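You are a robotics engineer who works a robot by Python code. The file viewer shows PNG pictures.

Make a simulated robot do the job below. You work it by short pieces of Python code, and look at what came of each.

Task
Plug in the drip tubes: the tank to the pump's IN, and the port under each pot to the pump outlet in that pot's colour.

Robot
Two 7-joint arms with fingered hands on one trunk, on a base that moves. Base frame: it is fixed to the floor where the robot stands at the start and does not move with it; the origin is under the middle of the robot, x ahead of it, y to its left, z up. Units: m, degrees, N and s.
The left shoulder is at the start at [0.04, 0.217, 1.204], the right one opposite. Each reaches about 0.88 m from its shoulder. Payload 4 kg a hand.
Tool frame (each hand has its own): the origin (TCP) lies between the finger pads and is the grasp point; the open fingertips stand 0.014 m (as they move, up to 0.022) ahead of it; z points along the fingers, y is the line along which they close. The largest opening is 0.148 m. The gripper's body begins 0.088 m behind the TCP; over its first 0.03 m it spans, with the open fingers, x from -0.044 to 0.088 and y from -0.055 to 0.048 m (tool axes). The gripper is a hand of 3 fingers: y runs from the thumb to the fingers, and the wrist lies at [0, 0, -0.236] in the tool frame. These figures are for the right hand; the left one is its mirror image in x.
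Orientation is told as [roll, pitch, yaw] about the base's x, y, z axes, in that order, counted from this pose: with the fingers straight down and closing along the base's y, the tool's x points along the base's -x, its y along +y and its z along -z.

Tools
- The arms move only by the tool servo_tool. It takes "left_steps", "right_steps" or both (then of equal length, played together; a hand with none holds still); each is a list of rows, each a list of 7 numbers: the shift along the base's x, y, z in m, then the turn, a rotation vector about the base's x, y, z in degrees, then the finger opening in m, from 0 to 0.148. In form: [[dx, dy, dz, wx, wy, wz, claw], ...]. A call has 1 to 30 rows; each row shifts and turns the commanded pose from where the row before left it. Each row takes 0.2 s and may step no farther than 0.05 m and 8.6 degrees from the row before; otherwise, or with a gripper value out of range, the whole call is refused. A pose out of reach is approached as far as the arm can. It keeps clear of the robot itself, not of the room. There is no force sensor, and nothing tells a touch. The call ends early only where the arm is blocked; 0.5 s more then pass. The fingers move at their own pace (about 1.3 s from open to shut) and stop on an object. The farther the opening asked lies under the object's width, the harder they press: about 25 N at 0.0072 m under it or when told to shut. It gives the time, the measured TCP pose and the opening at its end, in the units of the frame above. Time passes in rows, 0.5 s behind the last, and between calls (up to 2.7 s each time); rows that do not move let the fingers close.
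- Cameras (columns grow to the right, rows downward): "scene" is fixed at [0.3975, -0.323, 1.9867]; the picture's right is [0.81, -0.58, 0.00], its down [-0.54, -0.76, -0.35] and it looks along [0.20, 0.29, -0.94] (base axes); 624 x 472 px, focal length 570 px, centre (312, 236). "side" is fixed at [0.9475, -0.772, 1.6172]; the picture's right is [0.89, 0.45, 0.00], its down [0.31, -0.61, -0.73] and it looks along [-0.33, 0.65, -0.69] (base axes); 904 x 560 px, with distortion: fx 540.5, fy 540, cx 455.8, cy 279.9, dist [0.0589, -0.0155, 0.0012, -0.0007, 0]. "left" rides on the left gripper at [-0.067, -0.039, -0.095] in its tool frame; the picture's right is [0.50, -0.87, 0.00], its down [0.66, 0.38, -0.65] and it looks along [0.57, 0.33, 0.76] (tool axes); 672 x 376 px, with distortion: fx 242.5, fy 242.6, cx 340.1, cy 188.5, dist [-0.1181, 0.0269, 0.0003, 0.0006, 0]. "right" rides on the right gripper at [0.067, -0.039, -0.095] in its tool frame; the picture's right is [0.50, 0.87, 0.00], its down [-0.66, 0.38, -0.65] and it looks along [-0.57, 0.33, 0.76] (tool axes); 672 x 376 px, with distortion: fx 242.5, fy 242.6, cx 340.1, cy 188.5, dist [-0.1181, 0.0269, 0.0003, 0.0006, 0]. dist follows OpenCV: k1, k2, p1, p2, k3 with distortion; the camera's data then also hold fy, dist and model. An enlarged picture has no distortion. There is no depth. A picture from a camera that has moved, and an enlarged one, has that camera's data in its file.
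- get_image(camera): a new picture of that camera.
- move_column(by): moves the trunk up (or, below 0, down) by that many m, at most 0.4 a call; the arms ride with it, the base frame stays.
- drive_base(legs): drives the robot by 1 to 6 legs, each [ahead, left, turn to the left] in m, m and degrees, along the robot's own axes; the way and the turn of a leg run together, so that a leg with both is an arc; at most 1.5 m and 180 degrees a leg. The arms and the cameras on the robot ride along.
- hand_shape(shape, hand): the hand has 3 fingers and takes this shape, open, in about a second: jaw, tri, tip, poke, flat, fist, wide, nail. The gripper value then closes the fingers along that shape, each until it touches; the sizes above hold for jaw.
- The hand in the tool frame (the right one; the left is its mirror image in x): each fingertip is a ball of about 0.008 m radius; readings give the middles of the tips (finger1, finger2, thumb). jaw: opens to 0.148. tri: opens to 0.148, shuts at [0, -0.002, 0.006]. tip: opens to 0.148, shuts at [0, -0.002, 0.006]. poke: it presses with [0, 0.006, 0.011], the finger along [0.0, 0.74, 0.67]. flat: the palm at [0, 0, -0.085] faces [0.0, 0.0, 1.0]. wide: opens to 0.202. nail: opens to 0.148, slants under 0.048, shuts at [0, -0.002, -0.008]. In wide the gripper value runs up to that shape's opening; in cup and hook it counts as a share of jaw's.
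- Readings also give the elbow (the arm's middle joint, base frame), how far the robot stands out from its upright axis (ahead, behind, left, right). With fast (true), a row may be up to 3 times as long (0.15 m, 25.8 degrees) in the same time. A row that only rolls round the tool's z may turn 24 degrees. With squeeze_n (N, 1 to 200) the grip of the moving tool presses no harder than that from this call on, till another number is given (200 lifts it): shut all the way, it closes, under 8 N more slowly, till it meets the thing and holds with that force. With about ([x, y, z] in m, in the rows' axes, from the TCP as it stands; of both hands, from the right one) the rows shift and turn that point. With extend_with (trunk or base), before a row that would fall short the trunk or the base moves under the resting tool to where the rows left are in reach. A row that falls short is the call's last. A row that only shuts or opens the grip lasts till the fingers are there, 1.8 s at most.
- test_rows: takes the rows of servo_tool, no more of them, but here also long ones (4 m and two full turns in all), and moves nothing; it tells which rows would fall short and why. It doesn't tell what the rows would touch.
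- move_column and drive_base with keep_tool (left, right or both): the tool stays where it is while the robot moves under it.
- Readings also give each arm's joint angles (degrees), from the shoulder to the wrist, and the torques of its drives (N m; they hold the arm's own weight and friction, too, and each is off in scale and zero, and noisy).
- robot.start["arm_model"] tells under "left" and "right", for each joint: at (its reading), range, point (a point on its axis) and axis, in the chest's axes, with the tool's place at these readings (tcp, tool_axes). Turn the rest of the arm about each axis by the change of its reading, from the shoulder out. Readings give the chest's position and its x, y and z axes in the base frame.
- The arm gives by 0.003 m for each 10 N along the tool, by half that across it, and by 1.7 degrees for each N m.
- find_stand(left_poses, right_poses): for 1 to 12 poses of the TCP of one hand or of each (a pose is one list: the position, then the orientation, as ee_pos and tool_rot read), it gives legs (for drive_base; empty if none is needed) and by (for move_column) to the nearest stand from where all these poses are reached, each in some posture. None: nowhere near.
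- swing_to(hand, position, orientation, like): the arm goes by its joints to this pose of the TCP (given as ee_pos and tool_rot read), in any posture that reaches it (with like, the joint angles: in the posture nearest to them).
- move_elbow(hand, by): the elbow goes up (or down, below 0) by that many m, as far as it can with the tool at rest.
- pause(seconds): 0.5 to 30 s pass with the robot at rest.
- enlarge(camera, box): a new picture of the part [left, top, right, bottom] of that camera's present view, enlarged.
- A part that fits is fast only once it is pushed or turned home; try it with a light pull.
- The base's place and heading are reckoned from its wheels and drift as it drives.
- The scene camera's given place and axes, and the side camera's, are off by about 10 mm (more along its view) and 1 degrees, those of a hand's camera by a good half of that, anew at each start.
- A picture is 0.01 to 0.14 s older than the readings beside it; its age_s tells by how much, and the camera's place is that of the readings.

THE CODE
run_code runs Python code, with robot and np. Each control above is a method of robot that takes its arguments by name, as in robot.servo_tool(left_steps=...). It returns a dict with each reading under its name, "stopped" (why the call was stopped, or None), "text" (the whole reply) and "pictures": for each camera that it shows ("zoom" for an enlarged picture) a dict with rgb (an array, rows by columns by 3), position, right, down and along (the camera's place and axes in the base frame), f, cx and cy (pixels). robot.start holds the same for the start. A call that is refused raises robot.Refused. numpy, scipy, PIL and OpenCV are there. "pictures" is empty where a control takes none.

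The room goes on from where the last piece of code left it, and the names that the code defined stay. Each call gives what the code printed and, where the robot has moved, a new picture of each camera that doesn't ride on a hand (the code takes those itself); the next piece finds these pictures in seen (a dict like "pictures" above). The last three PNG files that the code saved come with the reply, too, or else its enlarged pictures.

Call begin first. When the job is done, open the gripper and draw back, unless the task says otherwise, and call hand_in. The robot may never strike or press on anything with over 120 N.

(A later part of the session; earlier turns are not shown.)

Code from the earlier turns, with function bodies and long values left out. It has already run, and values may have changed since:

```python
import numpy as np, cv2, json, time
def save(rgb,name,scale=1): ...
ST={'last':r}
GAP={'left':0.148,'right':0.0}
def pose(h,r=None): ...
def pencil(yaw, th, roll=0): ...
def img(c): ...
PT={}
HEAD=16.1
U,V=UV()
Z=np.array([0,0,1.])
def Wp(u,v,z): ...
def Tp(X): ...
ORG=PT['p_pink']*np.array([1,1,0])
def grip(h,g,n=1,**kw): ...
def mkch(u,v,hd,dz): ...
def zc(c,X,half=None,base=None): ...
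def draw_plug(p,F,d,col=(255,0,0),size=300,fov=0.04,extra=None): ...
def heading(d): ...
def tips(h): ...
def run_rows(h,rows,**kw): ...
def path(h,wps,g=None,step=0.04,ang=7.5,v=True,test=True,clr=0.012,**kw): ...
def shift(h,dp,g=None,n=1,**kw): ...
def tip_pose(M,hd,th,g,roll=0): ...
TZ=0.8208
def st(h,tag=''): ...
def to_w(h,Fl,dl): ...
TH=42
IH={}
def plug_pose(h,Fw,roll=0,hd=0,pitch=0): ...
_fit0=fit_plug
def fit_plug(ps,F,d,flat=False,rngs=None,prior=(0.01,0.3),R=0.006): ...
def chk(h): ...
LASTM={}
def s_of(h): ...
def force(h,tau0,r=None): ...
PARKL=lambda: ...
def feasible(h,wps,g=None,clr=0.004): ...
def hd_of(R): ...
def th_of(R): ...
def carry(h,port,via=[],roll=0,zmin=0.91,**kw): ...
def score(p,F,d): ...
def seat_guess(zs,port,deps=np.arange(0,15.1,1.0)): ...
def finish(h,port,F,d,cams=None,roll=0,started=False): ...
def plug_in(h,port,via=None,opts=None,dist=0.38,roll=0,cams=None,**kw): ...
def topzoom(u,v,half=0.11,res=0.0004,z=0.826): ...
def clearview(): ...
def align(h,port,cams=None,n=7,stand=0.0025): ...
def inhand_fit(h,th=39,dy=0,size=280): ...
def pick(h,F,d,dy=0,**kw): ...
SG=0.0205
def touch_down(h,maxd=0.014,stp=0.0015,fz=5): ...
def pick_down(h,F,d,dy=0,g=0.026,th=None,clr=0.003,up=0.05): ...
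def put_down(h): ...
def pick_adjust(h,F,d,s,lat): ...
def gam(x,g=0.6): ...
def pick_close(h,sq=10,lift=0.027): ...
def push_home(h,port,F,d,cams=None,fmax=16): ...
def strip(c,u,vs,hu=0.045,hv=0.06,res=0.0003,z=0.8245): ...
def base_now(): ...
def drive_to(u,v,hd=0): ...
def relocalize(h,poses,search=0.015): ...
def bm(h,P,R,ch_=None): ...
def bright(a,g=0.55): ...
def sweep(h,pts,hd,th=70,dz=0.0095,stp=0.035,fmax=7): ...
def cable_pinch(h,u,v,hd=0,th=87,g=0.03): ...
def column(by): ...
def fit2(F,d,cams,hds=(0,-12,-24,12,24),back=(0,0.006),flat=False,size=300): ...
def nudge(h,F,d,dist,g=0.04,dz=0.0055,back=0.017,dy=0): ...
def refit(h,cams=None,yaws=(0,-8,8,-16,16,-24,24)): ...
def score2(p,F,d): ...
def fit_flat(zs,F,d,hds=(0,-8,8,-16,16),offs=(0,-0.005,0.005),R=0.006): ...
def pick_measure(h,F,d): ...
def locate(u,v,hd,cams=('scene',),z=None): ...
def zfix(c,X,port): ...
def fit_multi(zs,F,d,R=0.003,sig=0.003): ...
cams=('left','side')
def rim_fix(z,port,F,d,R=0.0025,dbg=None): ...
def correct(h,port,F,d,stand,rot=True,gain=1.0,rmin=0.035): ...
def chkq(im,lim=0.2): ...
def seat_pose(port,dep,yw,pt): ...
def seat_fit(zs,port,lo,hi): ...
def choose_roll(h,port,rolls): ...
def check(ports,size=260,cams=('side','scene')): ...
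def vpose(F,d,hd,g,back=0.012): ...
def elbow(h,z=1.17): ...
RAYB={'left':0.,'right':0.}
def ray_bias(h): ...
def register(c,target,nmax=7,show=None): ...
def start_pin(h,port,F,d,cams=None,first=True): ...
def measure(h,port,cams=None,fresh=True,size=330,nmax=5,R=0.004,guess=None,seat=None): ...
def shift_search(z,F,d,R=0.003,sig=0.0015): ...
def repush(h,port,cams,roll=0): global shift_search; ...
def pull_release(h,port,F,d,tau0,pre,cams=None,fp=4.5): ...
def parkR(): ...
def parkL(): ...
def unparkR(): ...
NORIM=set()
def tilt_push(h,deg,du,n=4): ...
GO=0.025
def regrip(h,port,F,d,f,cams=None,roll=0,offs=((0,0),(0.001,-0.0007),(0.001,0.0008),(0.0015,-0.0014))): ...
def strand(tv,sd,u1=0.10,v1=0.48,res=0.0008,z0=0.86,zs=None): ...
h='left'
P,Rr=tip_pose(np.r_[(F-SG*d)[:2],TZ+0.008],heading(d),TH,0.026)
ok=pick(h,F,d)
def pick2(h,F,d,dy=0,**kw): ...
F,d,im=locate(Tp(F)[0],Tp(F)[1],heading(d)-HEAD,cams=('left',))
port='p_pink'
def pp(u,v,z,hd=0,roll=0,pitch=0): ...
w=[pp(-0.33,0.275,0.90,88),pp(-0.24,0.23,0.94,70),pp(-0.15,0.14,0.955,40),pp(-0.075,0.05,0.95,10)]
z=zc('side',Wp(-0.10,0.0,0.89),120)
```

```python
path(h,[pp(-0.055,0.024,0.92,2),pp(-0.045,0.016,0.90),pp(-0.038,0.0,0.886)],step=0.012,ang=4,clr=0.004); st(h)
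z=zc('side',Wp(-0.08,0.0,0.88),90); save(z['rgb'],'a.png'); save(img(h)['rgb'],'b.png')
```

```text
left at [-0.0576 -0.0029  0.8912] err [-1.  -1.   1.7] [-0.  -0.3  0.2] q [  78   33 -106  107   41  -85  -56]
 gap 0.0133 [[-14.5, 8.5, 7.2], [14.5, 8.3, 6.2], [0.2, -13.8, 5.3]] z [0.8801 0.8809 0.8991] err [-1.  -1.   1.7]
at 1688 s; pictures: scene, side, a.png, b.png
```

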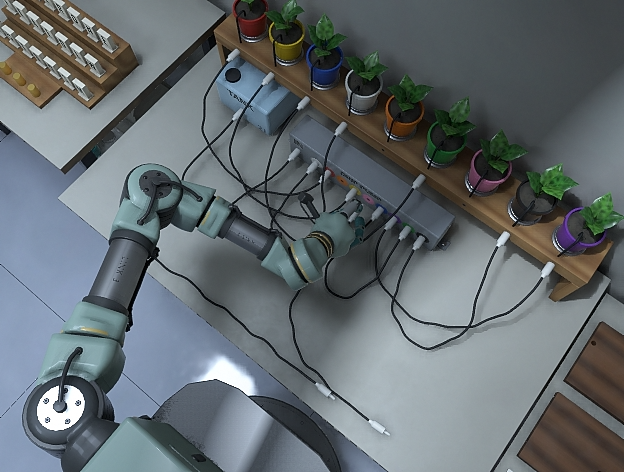

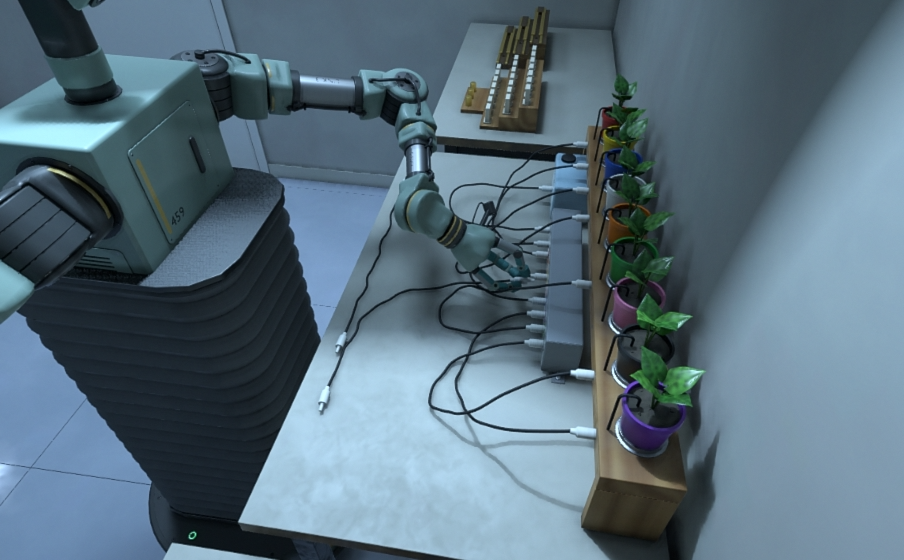

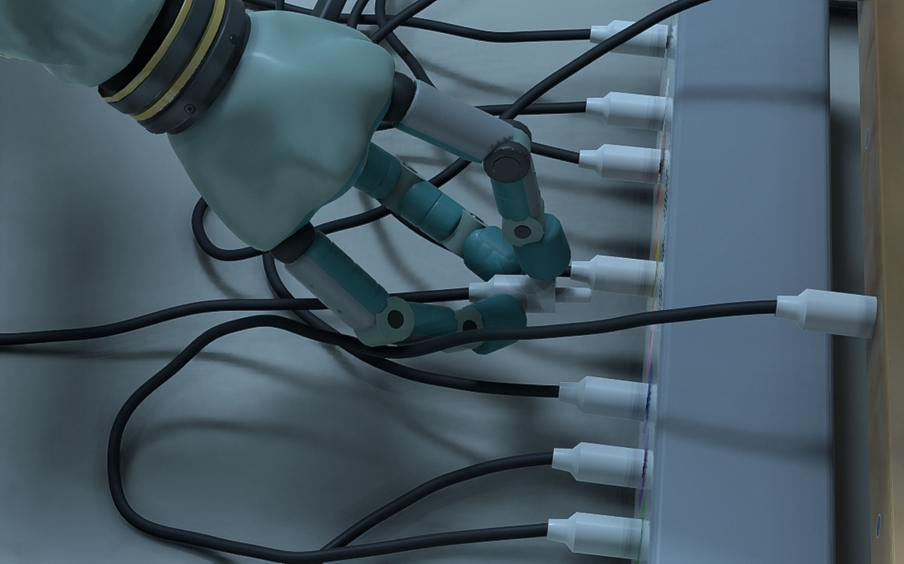

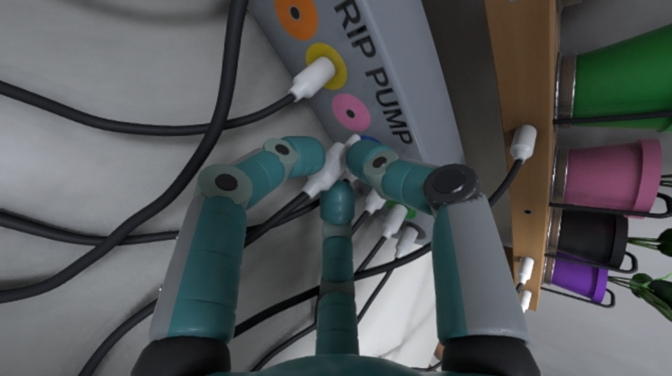

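```python
Fw,dw=to_w(h,*IH[h])
zs=[zc('left',Fw-0.008*dw,90),zc('side',Fw-0.008*dw,30)]
F,d,q=fit_plug(zs,Fw,dw,prior=(0.002,0.1),R=0.005)
print(Tp(F),Tp(ORG+d),q,Tp(Fw))
T=tips(h)
for t in T:
    r=t-F; s=r@d; print('s %.1f'%(s*1000),(Tp(ORG+r-s*d)*1000).round(1))
save(np.hstack([draw_plug(z_,F,d,size=450,fov=0.036) for z_ in zs]),'a.png')
print(ST['last']['text'][:1500])
```

```text
[-0.0394  0.0003  0.8858] [ 0.9991 -0.0433 -0.0039] [0.42 0.2 ] [-0.0392 -0.0006  0.8878]
s -18.6 [ 0.4 10.5 -5.8]
s -16.7 [ -0.8 -18.4  -5. ]
s -5.7 [-0.1 -3.  13.3]
t: 1687.4
left_ee_pos: [0.7204, 0.0092, 0.8912]
left_tool_rot: [-53.5, 0.1, 108.7]
left_finger_gap: 0.0133
left_shape: jaw
left_fingertips: [[-0.0145, 0.0085, 0.0072], [0.0145, 0.0083, 0.0062], [0.0002, -0.0138, 0.0053]]
left_joint angles: [78.1, 33.2, -106.0, 106.8, 40.8, -84.6, -56.3]
left_joint torques: [12.14, 1.33, 9.87, 1.22, -0.87, -0.44, -0.04]
left_elbow: [0.386, 0.1651, 1.1275]
right_ee_pos: [0.7136, -0.8764, 1.1686]
right_tool_rot: [-54.8, 0.1, 56.3]
right_finger_gap: 0.0261
right_shape: jaw
right_fingertips: [[0.0184, 0.0101, 0.006], [-0.018, 0.0102, 0.0059], [-0.0001, -0.0207, 0.0063]]
right_joint angles: [124.8, 102.7, -95.9, 115.2, 81.7, -106.8, -93.4]
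right_joint torques: [2.76, -7.42, 4.62, -0.08, -0.64, 0.11, 0.07]
right_elbow: [0.3252, -0.8691, 1.1701]
left joints allow a turn about the tool's z of: [140.0, -280.0]
trunk travel left (down, up): [-0.374, 0.132]
robot x, y, heading: [0.1588, -0.3105, 16.7]
stands out: [0.653, 0.276, 0.46, 0.725]
chest position: [0.163, -0.3137, 1.2026]
chest axes: [[0.9578, 0.2873, -0.0033], [-0.2873, 0.9578, 0.0015], [0.0036, -0.0005, 1.0]]
at 1688 s; pictures: a.png
```

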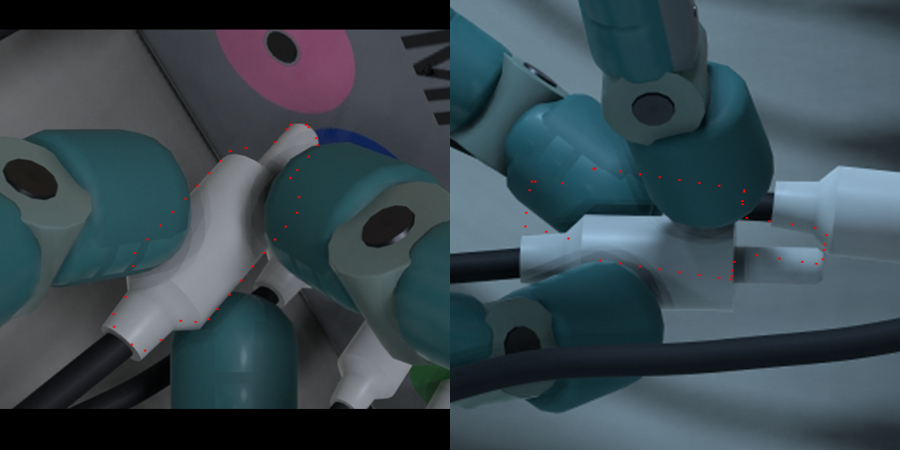

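```python
r=Fw-zs[0]['position']; r/=np.linalg.norm(r)
res=[]
for t in (0,0.002,0.004,0.006,0.008):
    for dp in (0,0.08,-0.08):
        d0=d+dp*Z; d0/=np.linalg.norm(d0)
        F1,d1,q1=_fit0(zs,F+t*r,d0,rngs=(0.002,0.001,0.0006,0.0004),prior=(0.002,0.1)); res.append((sum(q1),F1,d1,q1))
res.sort(key=lambda x:-x[0]); 
for x in res[:4]: print(Tp(x[1]),Tp(ORG+x[2]),x[3])
_,F,d,q=res[0]
for t in T:
    r_=t-F; s=r_@d; print('s %.1f'%(s*1000),(Tp(ORG+r_-s*d)*1000).round(1))
save(np.hstack([draw_plug(z_,F,d,size=450,fov=0.036,extra=list(T)) for z_ in zs]),'a.png')
```

```text
[-0.0372 -0.0022  0.8819] [0.994  0.0309 0.1053] [0.43 0.34]
[-0.0372 -0.0022  0.8819] [0.9941 0.0312 0.1043] [0.42 0.34]
[-0.0372 -0.0022  0.8819] [0.994  0.0311 0.1049] [0.43 0.33]
[-0.0372 -0.0022  0.8819] [0.994  0.0317 0.1049] [0.41 0.33]
s -20.0 [-0.5 14.4  0.3]
s -20.2 [  0.3 -14.6   1.1]
s -6.2 [-1.9 -0.1 17.9]
at 1688 s; pictures: a.png
```

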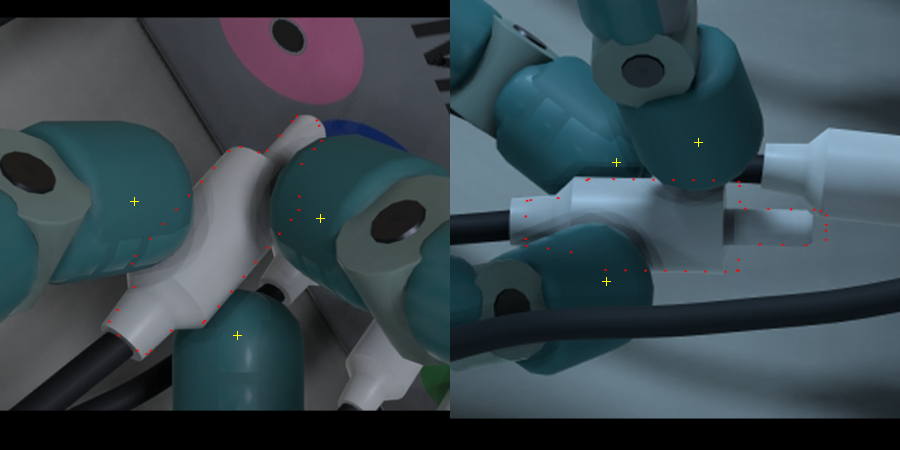

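```python
p,R=pose(h); IH[h]=(R.T@(F-0.0015*d-p),R.T@d); print(IH[h])
path(h,[pp(-0.032,0.001,0.871),pp(-0.023,0.001,0.8615)],step=0.004,ang=1.5,clr=0.002); st(h)
F,d,im=measure(h,port,cams,size=400,R=0.005); save(im,'a.png')
z=zc('side',Wp(-0.07,0.0,0.87),80); save(z['rgb'],'b.png')
```

```text
(array([ 0.0002, -0.0037,  0.0209]), array([ 0.014 , -0.6761,  0.7367]))
left at [-0.0432 -0.0004  0.875 ] err [-1.8 -1.9  2.1] [ 0.3 -0.5  0.1] q [  80   32 -107  100   45  -75  -65]
 gap 0.0133 [[-13.1, 7.0, 6.2], [13.7, 6.8, 5.6], [0.2, -13.8, 5.3]] z [0.8657 0.8662 0.8817] err [-1.8 -1.9  2.1]
>> tip [-11.5  -1.1   3.1] yaw 1.0 pitch 2.0 [0.3  0.28] IH [-0.9 -5.2 19.2] [-0.01 -0.7   0.72]  rim [ 1.1 -2.4] -0.01 1.00 X
at 1691 s; pictures: scene, side, a.png, b.png
```

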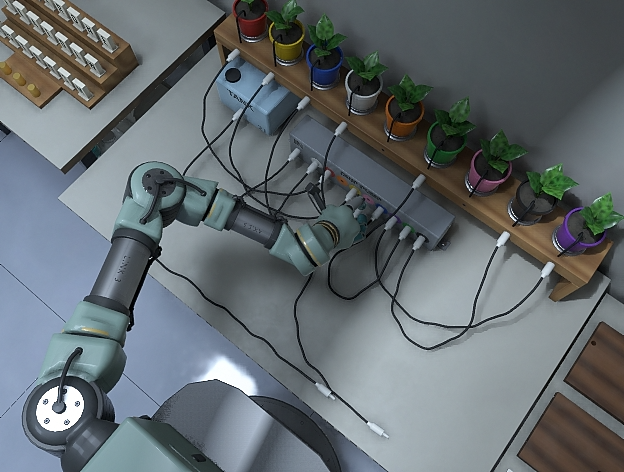

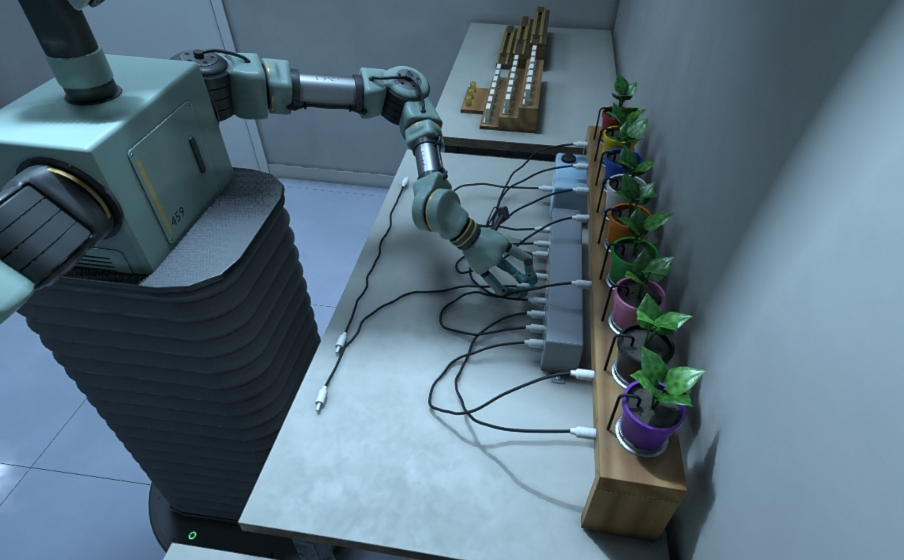

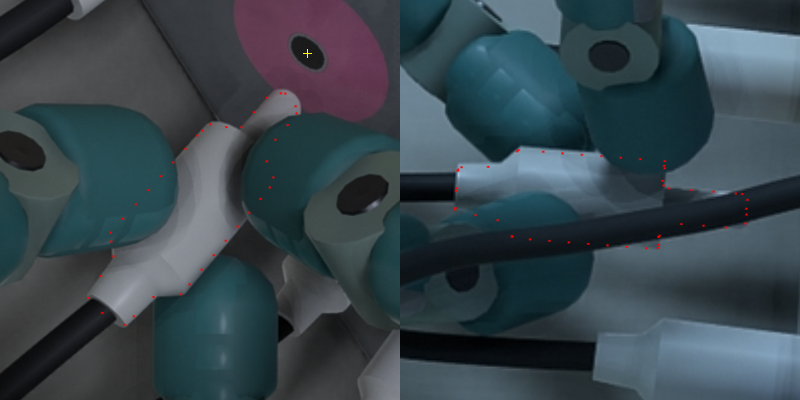

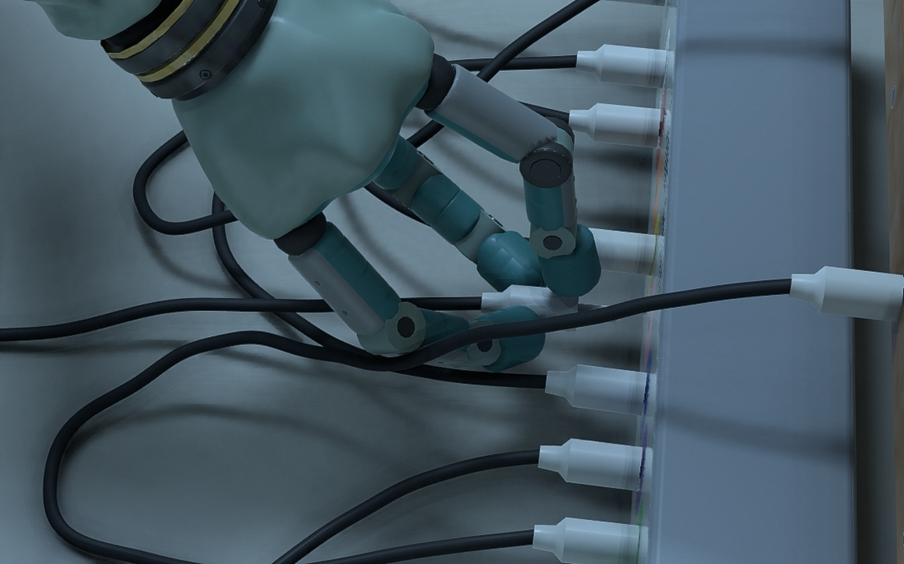

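```python
NORIM.add('p_pink')
correct(h,port,F,d,0.005,gain=0.9); st(h)
F,d,im=measure(h,port,cams,size=400,R=0.003); ims=[im]
correct(h,port,F,d,0.0025,gain=0.8); st(h)
F,d,im=measure(h,port,cams,size=400,R=0.003); ims.append(im)
save(np.vstack(ims),'a.png')
```

```text
gap 0.0133 [[-13.1, 7.0, 6.2], [13.7, 6.8, 5.6], [0.2, -13.8, 5.3]] z [0.8617 0.8623 0.8774] err [-3.5 -0.4  0.1]
>> tip [-6.3  0.7  0.5] yaw 0.5 pitch 1.4 [0.44 0.23] IH [-0.7 -5.5 18.9] [-0.01 -0.71  0.7 ] 
 gap 0.0123 [[-12.4, 8.5, 5.6], [13.7, 6.8, 5.6], [0.2, -13.8, 5.3]] z [0.8623 0.8635 0.8786] err [-2.2 -1.1  1.7]
>> tip [-2.5 -0.2  1. ] yaw -1.1 pitch 1.4 [0.39 0.23] IH [-0.7 -6.6 19. ] [ 0.02 -0.71  0.7 ]
at 1694 s; pictures: scene, side, a.png
```

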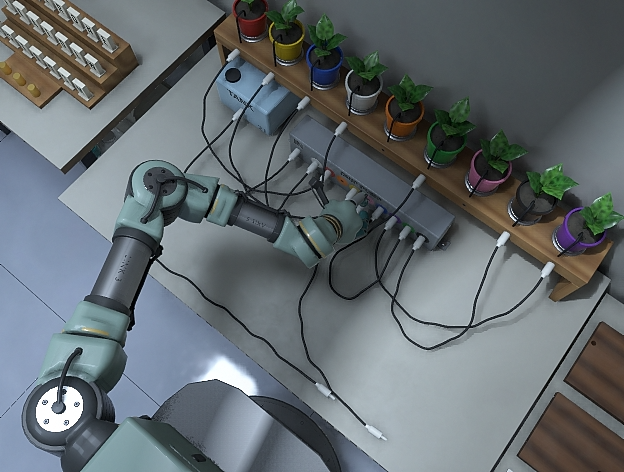

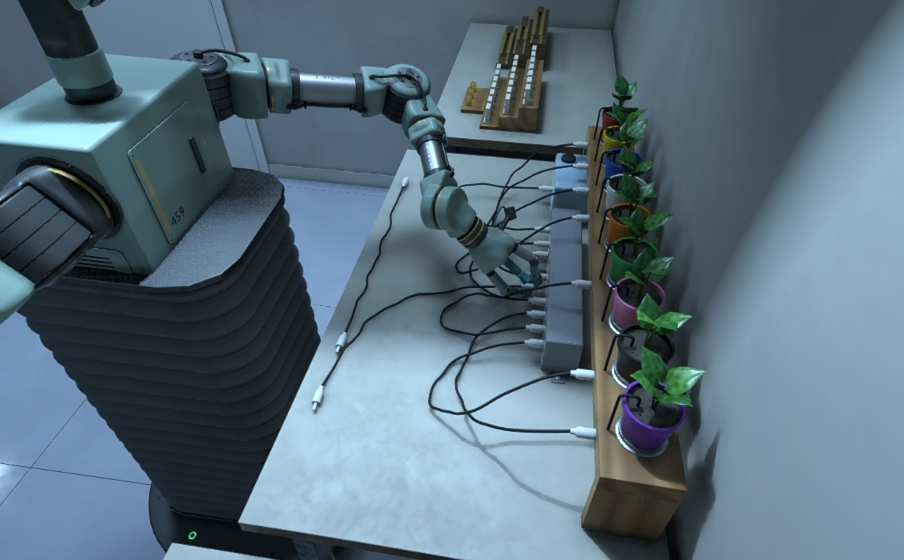

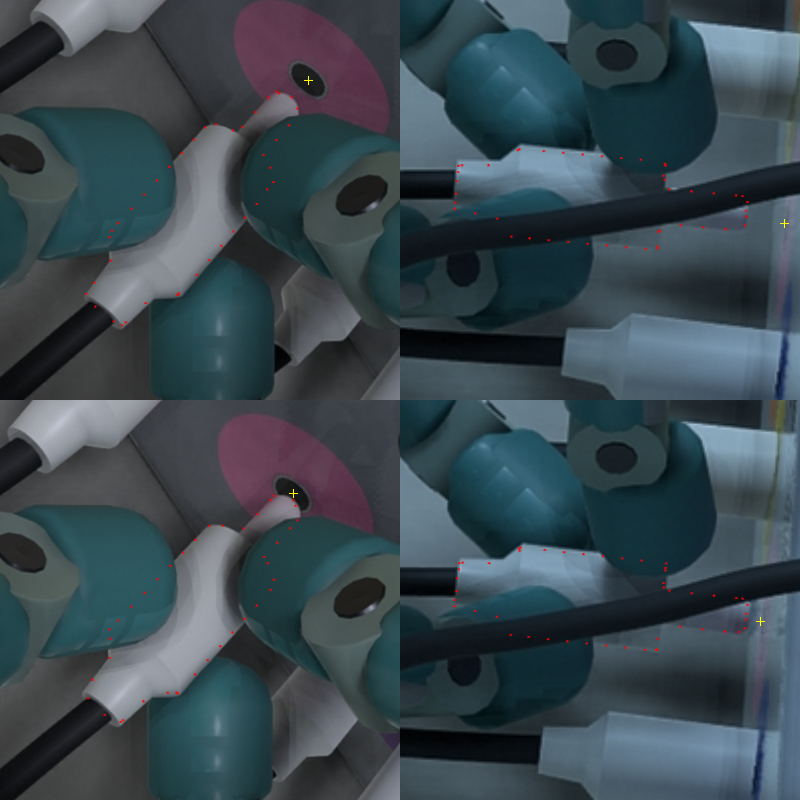

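```python
correct(h,port,F,d,0.0018,gain=0.85); st(h)
F,d,im=measure(h,port,cams,size=400,R=0.003); ims=[im]
off=LASTM['off']
if np.hypot(off[1]+0.1,off[2]+0.1)<0.65:
    tau0=ST['last'][h+'_joint torques']
    shift(h,(0.0038-off[0]/1000)*U-0.7*((off[1]+0.1)*V+(off[2]+0.1)*Z)/1000,n=5); print(force(h,tau0)); st(h)
    F,d,im=measure(h,port,cams,size=400,seat=(-1,5)); ims.append(im); print(s_of(h))
save(np.vstack(ims),'a.png')
```

```text
gap 0.0128 [[-12.4, 8.5, 5.6], [13.7, 6.8, 5.6], [0.2, -13.8, 5.3]] z [0.8599 0.8611 0.8762] err [-2.1 -1.1  0.1]
>> tip [-2.1  0.4 -0.5] yaw 0.7 pitch 1.8 [0.44 0.36] IH [-1.1 -5.6 19.3] [-0.01 -0.72  0.7 ]
at 1696 s; pictures: scene, side, a.png
```

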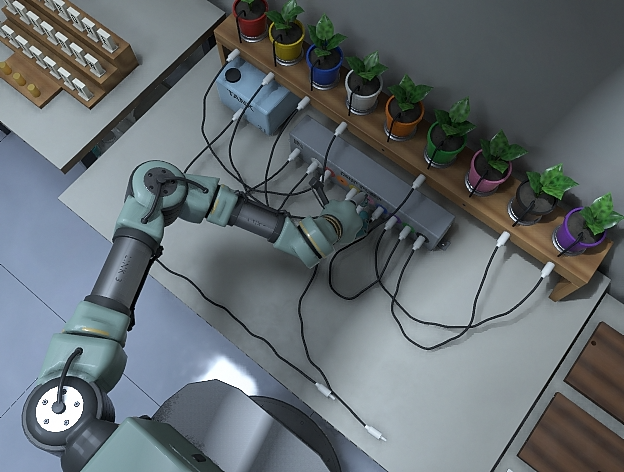

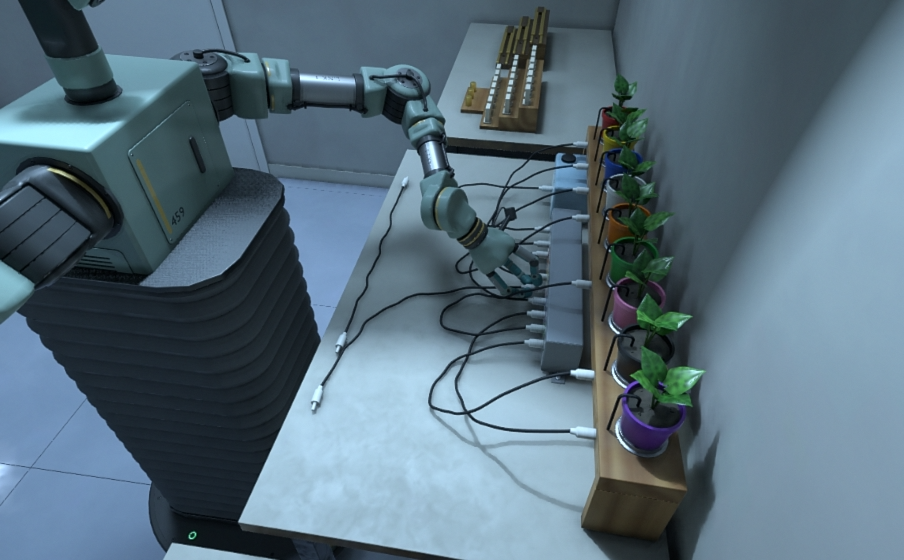

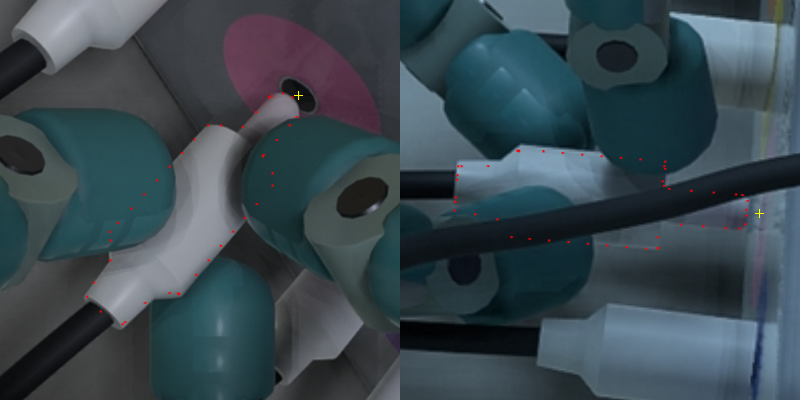

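```python
tau0=ST['last'][h+'_joint torques']
shift(h,0.001*U-0.0003*V+0.0005*Z,n=2)
F,d,im=measure(h,port,cams,size=400,R=0.003); ims=[im]; off=LASTM['off']
if np.hypot(off[1]+0.1,off[2]+0.1)<0.8:
    shift(h,(0.0038-off[0]/1000)*U-0.7*((off[1]+0.1)*V+(off[2]+0.1)*Z)/1000,n=5); print(force(h,tau0)); st(h)
    F,d,im=measure(h,port,cams,size=400,seat=(-1,5)); ims.append(im); print(s_of(h))
save(np.vstack(ims),'a.png')
```

```text
>> tip [-1.   1.1 -0.8] yaw 0.5 pitch 1.7 [0.32 0.26] IH [-0.6 -5.1 19.5] [-0.01 -0.72  0.7 ]
at 1697 s; pictures: scene, side, a.png
```

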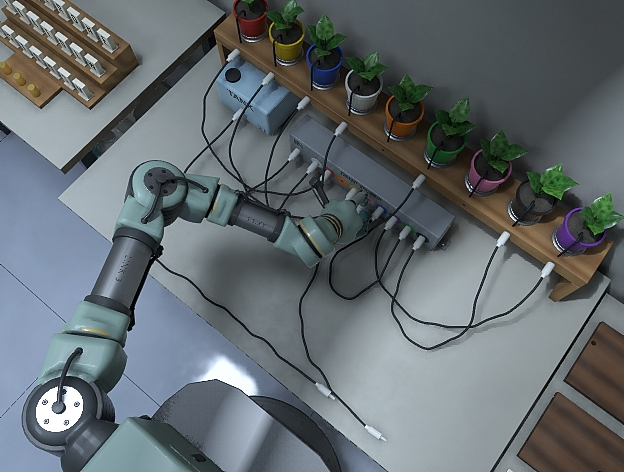

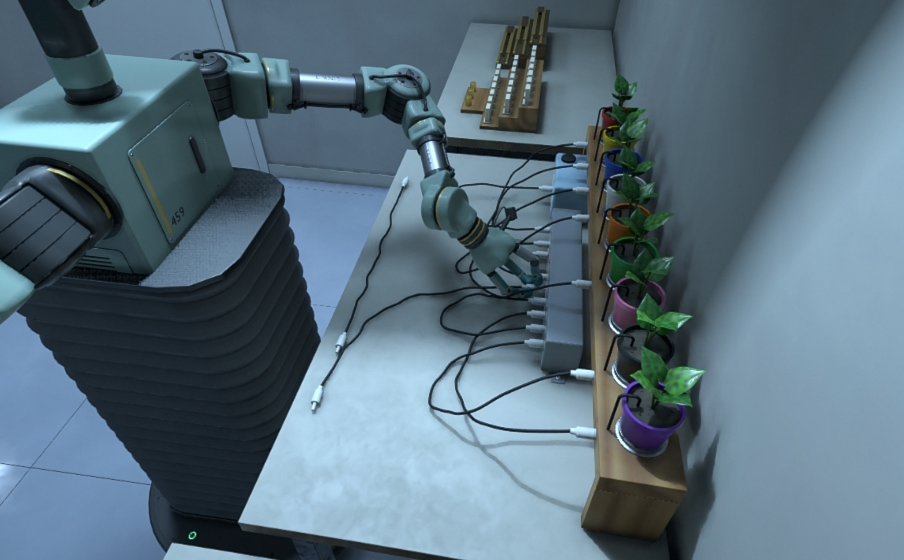

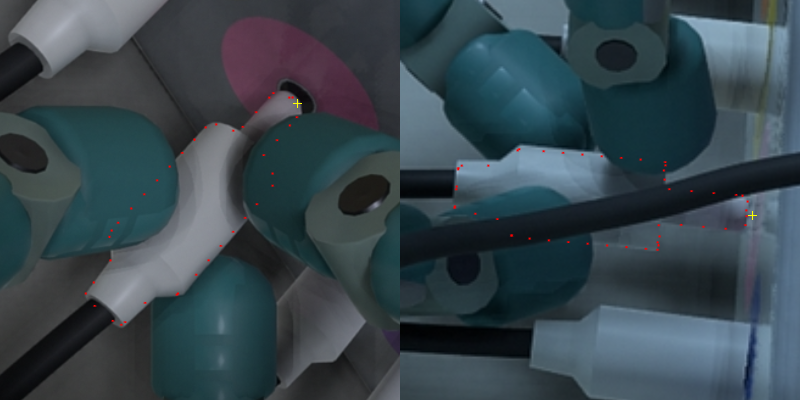

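```python
NORIM.discard('p_pink')
F,d,im=measure(h,port,cams,size=600,R=0.003); save(im,'a.png')
z=LASTM['zs'][0]; save(draw_plug(z,F+0.016*d,d,size=600,fov=0.012,extra=[PT[port]]),'b.png')
```

```text
>> tip [-1.   1.1 -0.8] yaw 0.4 pitch 1.6 [0.3  0.25] IH [-0.6 -5.  19.5] [-0.01 -0.71  0.7 ]  rim [-0.2 -0.9] 0.02 0.53 X
at 1697 s; pictures: a.png, b.png
```

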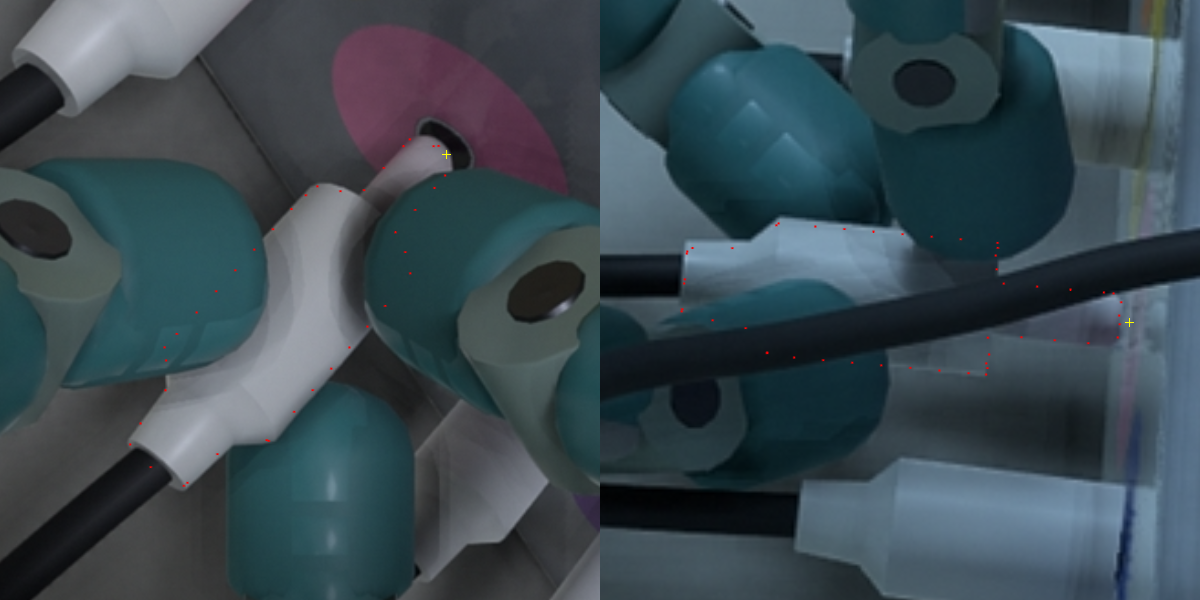

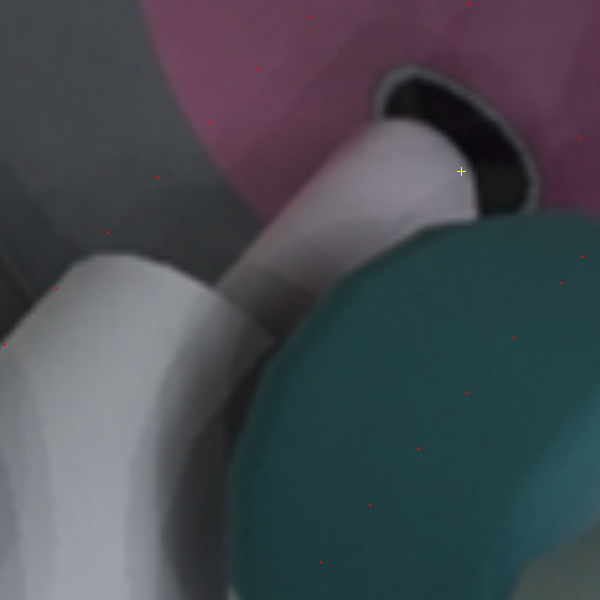

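```python
zs=[dict(x) for x in LASTM['zs']]; z=zs[0]; z['position']=z['position']+0.00018*z['right']+0.00095*z['down']
F1,d1,q1=_fit0(zs,F+0.00018*z['right']+0.00095*z['down'],d,rngs=(0.001,0.0006,0.0004),prior=(0.001,0.03))
off=(Tp(F1+0.0139*d1)-Tp(PT[port]))*1000; print(off,Tp(ORG+d1),q1)
save(np.hstack([draw_plug(z_,F1,d1,size=500,fov=0.03,extra=[PT[port]]) for z_ in zs]),'b.png')
NORIM.add('p_pink')
if np.hypot(off[1]+0.1,off[2]+0.1)<0.8:
    shift(h,(0.0038-off[0]/1000)*U-0.7*((off[1]+0.1)*V+(off[2]+0.1)*Z)/1000,n=5); print(force(h,tau0)); st(h)
    F,d,im=measure(h,port,cams,size=400,seat=(-1,5)); save(im,'a.png'); print(s_of(h))
```

```text
[-1.1086  0.4574 -0.2305] [0.9994 0.0071 0.0328] [0.42 0.34]
[ 1.  -0.7  0.1]
 gap 0.013 [[-12.1, 6.9, 6.0], [13.7, 6.8, 5.6], [0.2, -13.8, 5.3]] z [0.8625 0.8628 0.8779] err [-3.1 -1.4  1.2]
>> seat depth 3.5 yaw -0.7 pitch 3.0 [0.39 0.44] camshift [ 0.1  0.4 -0.2] IH [-0.2 -5.4 19.3] [ 0.01 -0.73  0.68]
[18.2 18.1  3.4]
at 1698 s; pictures: scene, side, b.png, a.png
```

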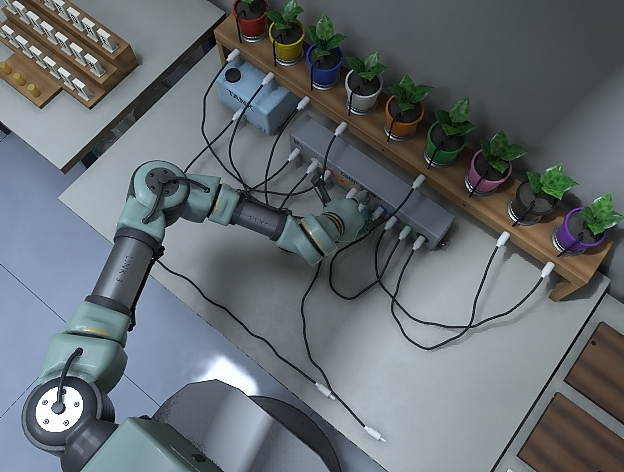

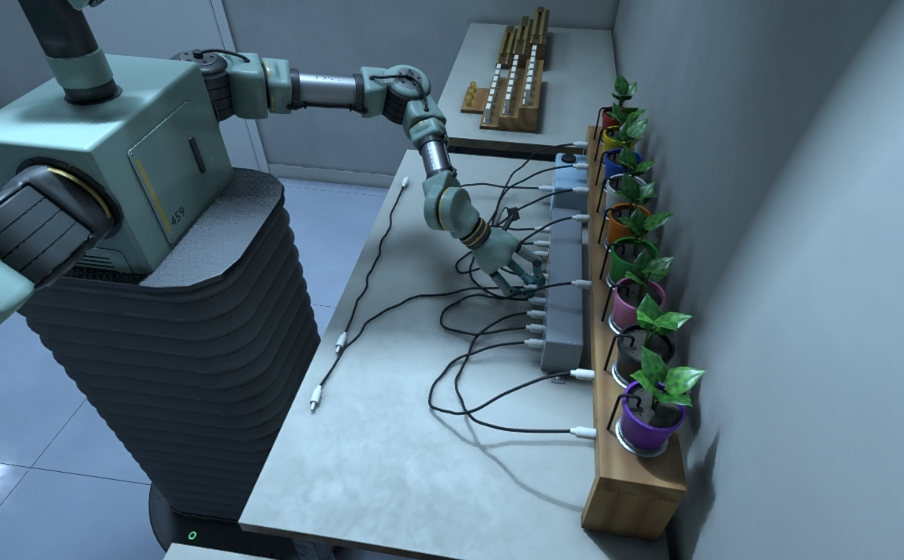

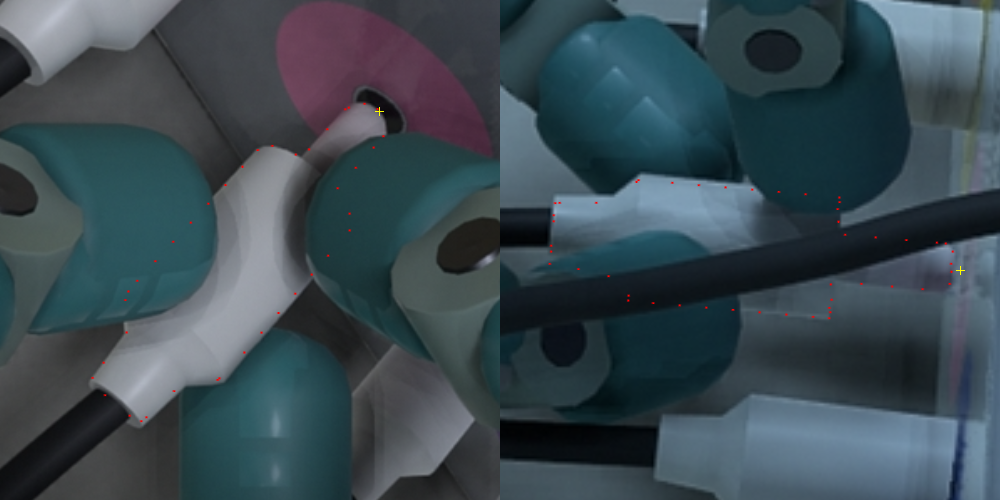

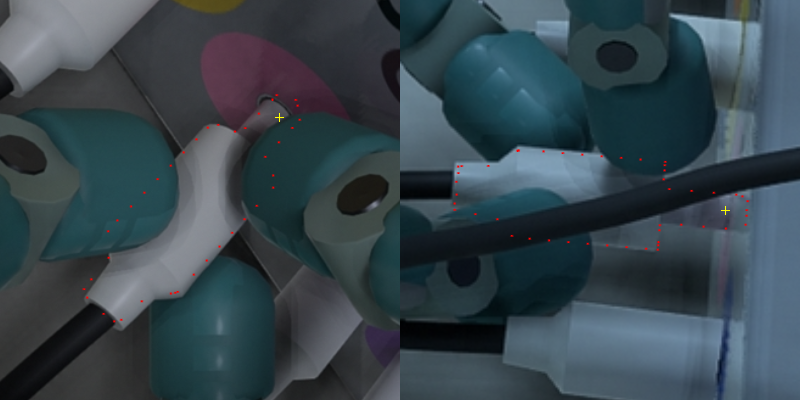

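```python
ims=[]
tilt_push(h,6,0.003); print(force(h,tau0)); st(h)
F,d,im=measure(h,port,cams,size=400,seat=(3,8)); ims.append(im); print(s_of(h), th_of(pose(h)[1]))
save(np.vstack(ims),'a.png')
```

```text
[0.1 0.4 3.5]
 gap 0.0129 [[-12.9, 8.2, 5.7], [12.9, 7.9, 5.8], [0.2, -13.8, 5.3]] z [0.8625 0.8627 0.8801] err [-1.1 -2.1  2.1]
>> seat depth 5.5 yaw 0.0 pitch 3.0 [0.32 0.5 ] camshift [0.8 0.2 0.4] IH [-0.5 -2.8 20.4] [-0.   -0.66  0.75]
[18.3 18.1  4.2] 38.20000000000001
at 1700 s; pictures: scene, side, a.png
```

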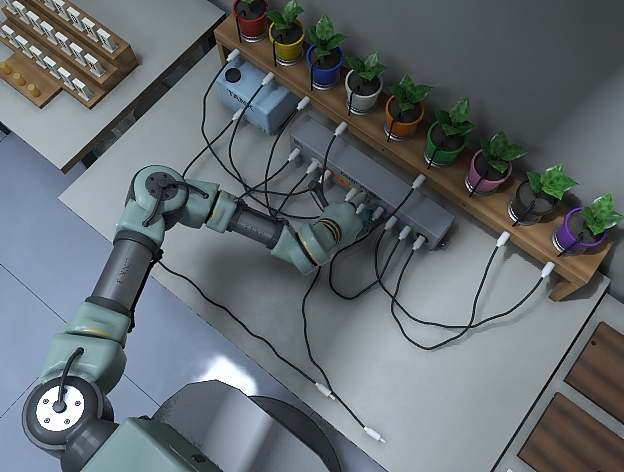

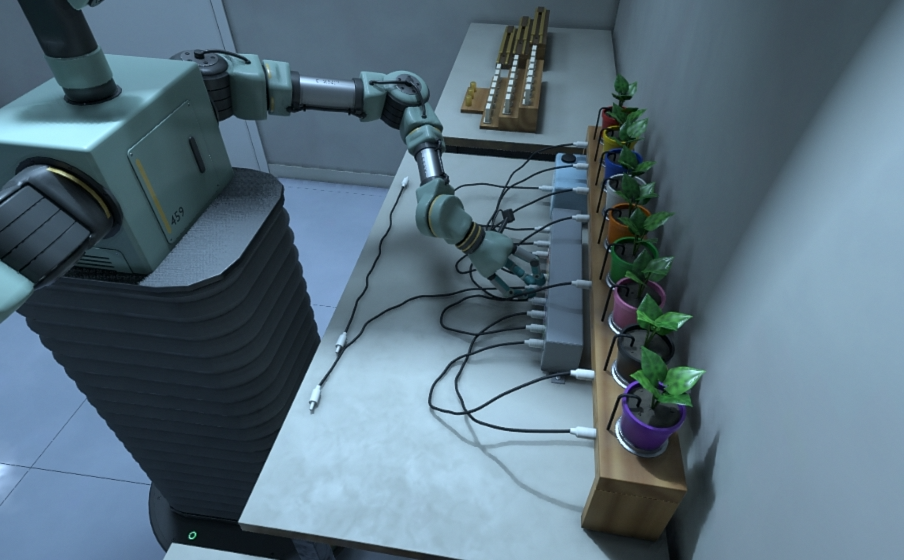

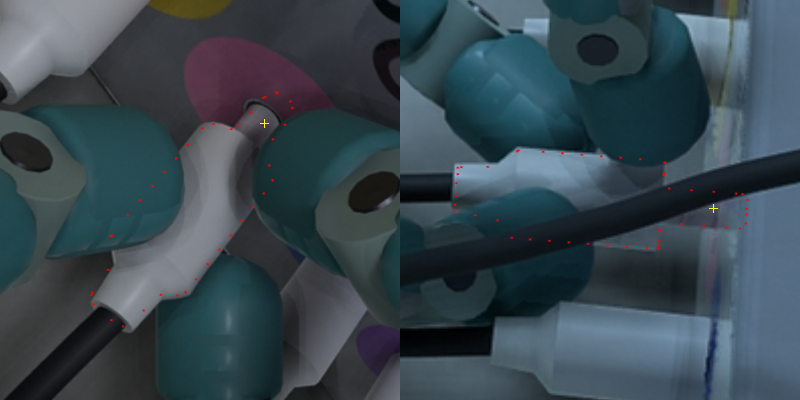

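```python
shift(h,0.0007*Z)
tilt_push(h,4.5,0.0028); print(force(h,tau0)); st(h)
F,d,im=measure(h,port,cams,size=400,seat=(5,10)); print(s_of(h), th_of(pose(h)[1]))
save(im,'a.png')
z=zc('side',Wp(-0.06,0.0,0.87),70); save(z['rgb'],'b.png')
```

```text
[0.9 0.1 3.7]
 gap 0.0126 [[-13.3, 6.9, 6.0], [12.1, 7.4, 5.6], [0.2, -13.8, 5.3]] z [0.8636 0.8633 0.8811] err [-2.1 -2.1  1.5]
>> seat depth 8.2 yaw -1.5 pitch 3.0 [0.2  0.45] camshift [-0.3  1.  -0.9] IH [-1.7 -3.6 20.5] [ 0.02 -0.6   0.8 ]
[18.1 18.2  6. ] 33.699941800538646
at 1702 s; pictures: scene, side, a.png, b.png
```

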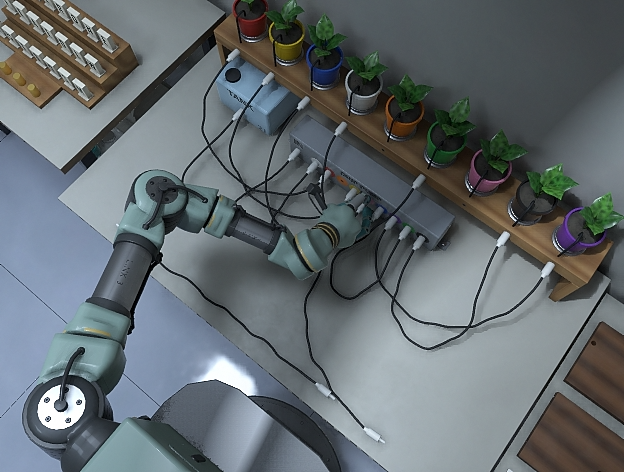

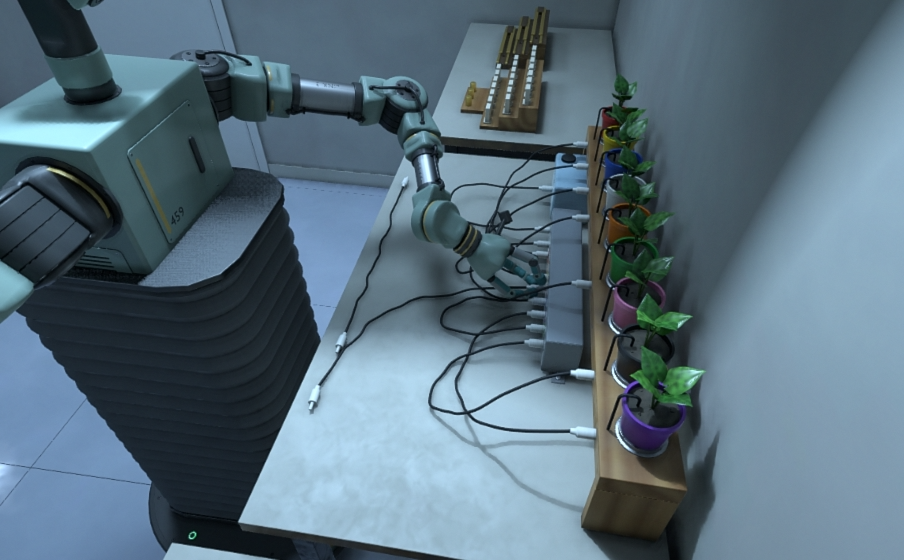

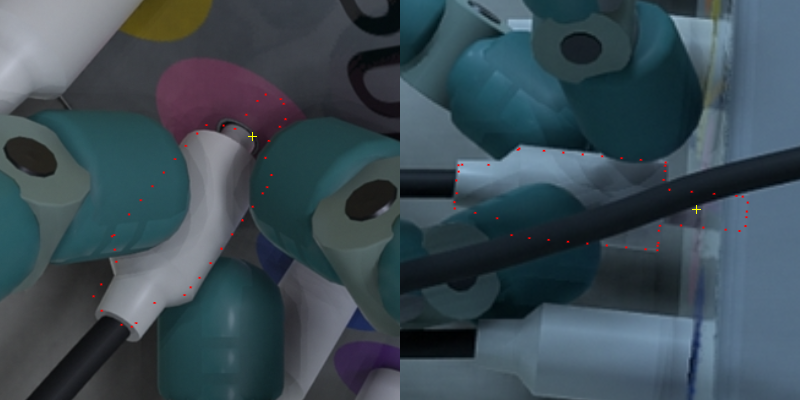

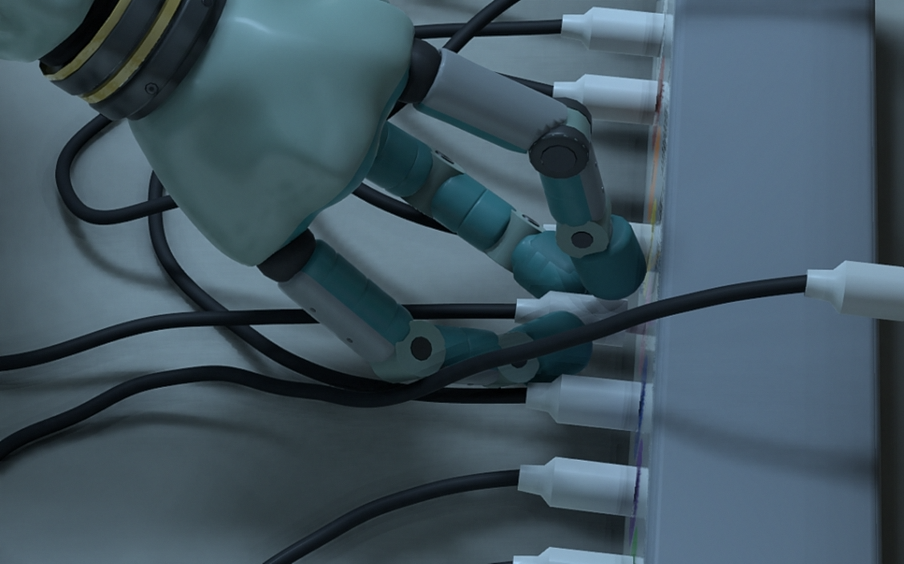

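```python
RAYB[h]=0*Z
grip(h,GO)
F,d,im=measure(h,port,cams,size=400,seat=(5,11)); save(im,'b.png'); st(h)
```

```text
>> seat depth 8.2 yaw 0.0 pitch 3.0 [0.48 0.54] camshift [1.5 0.1 0.9] IH [-0.8  1.  19.7] [-0.  -0.6  0.8]
 gap 0.0265 [[-13.9, 10.5, 4.1], [13.9, 9.6, 3.2], [0.7, -19.8, 6.0]] z [0.8618 0.863  0.886 ] err [-0.7 -0.7  1.7]
at 1703 s; pictures: scene, side, b.png
```

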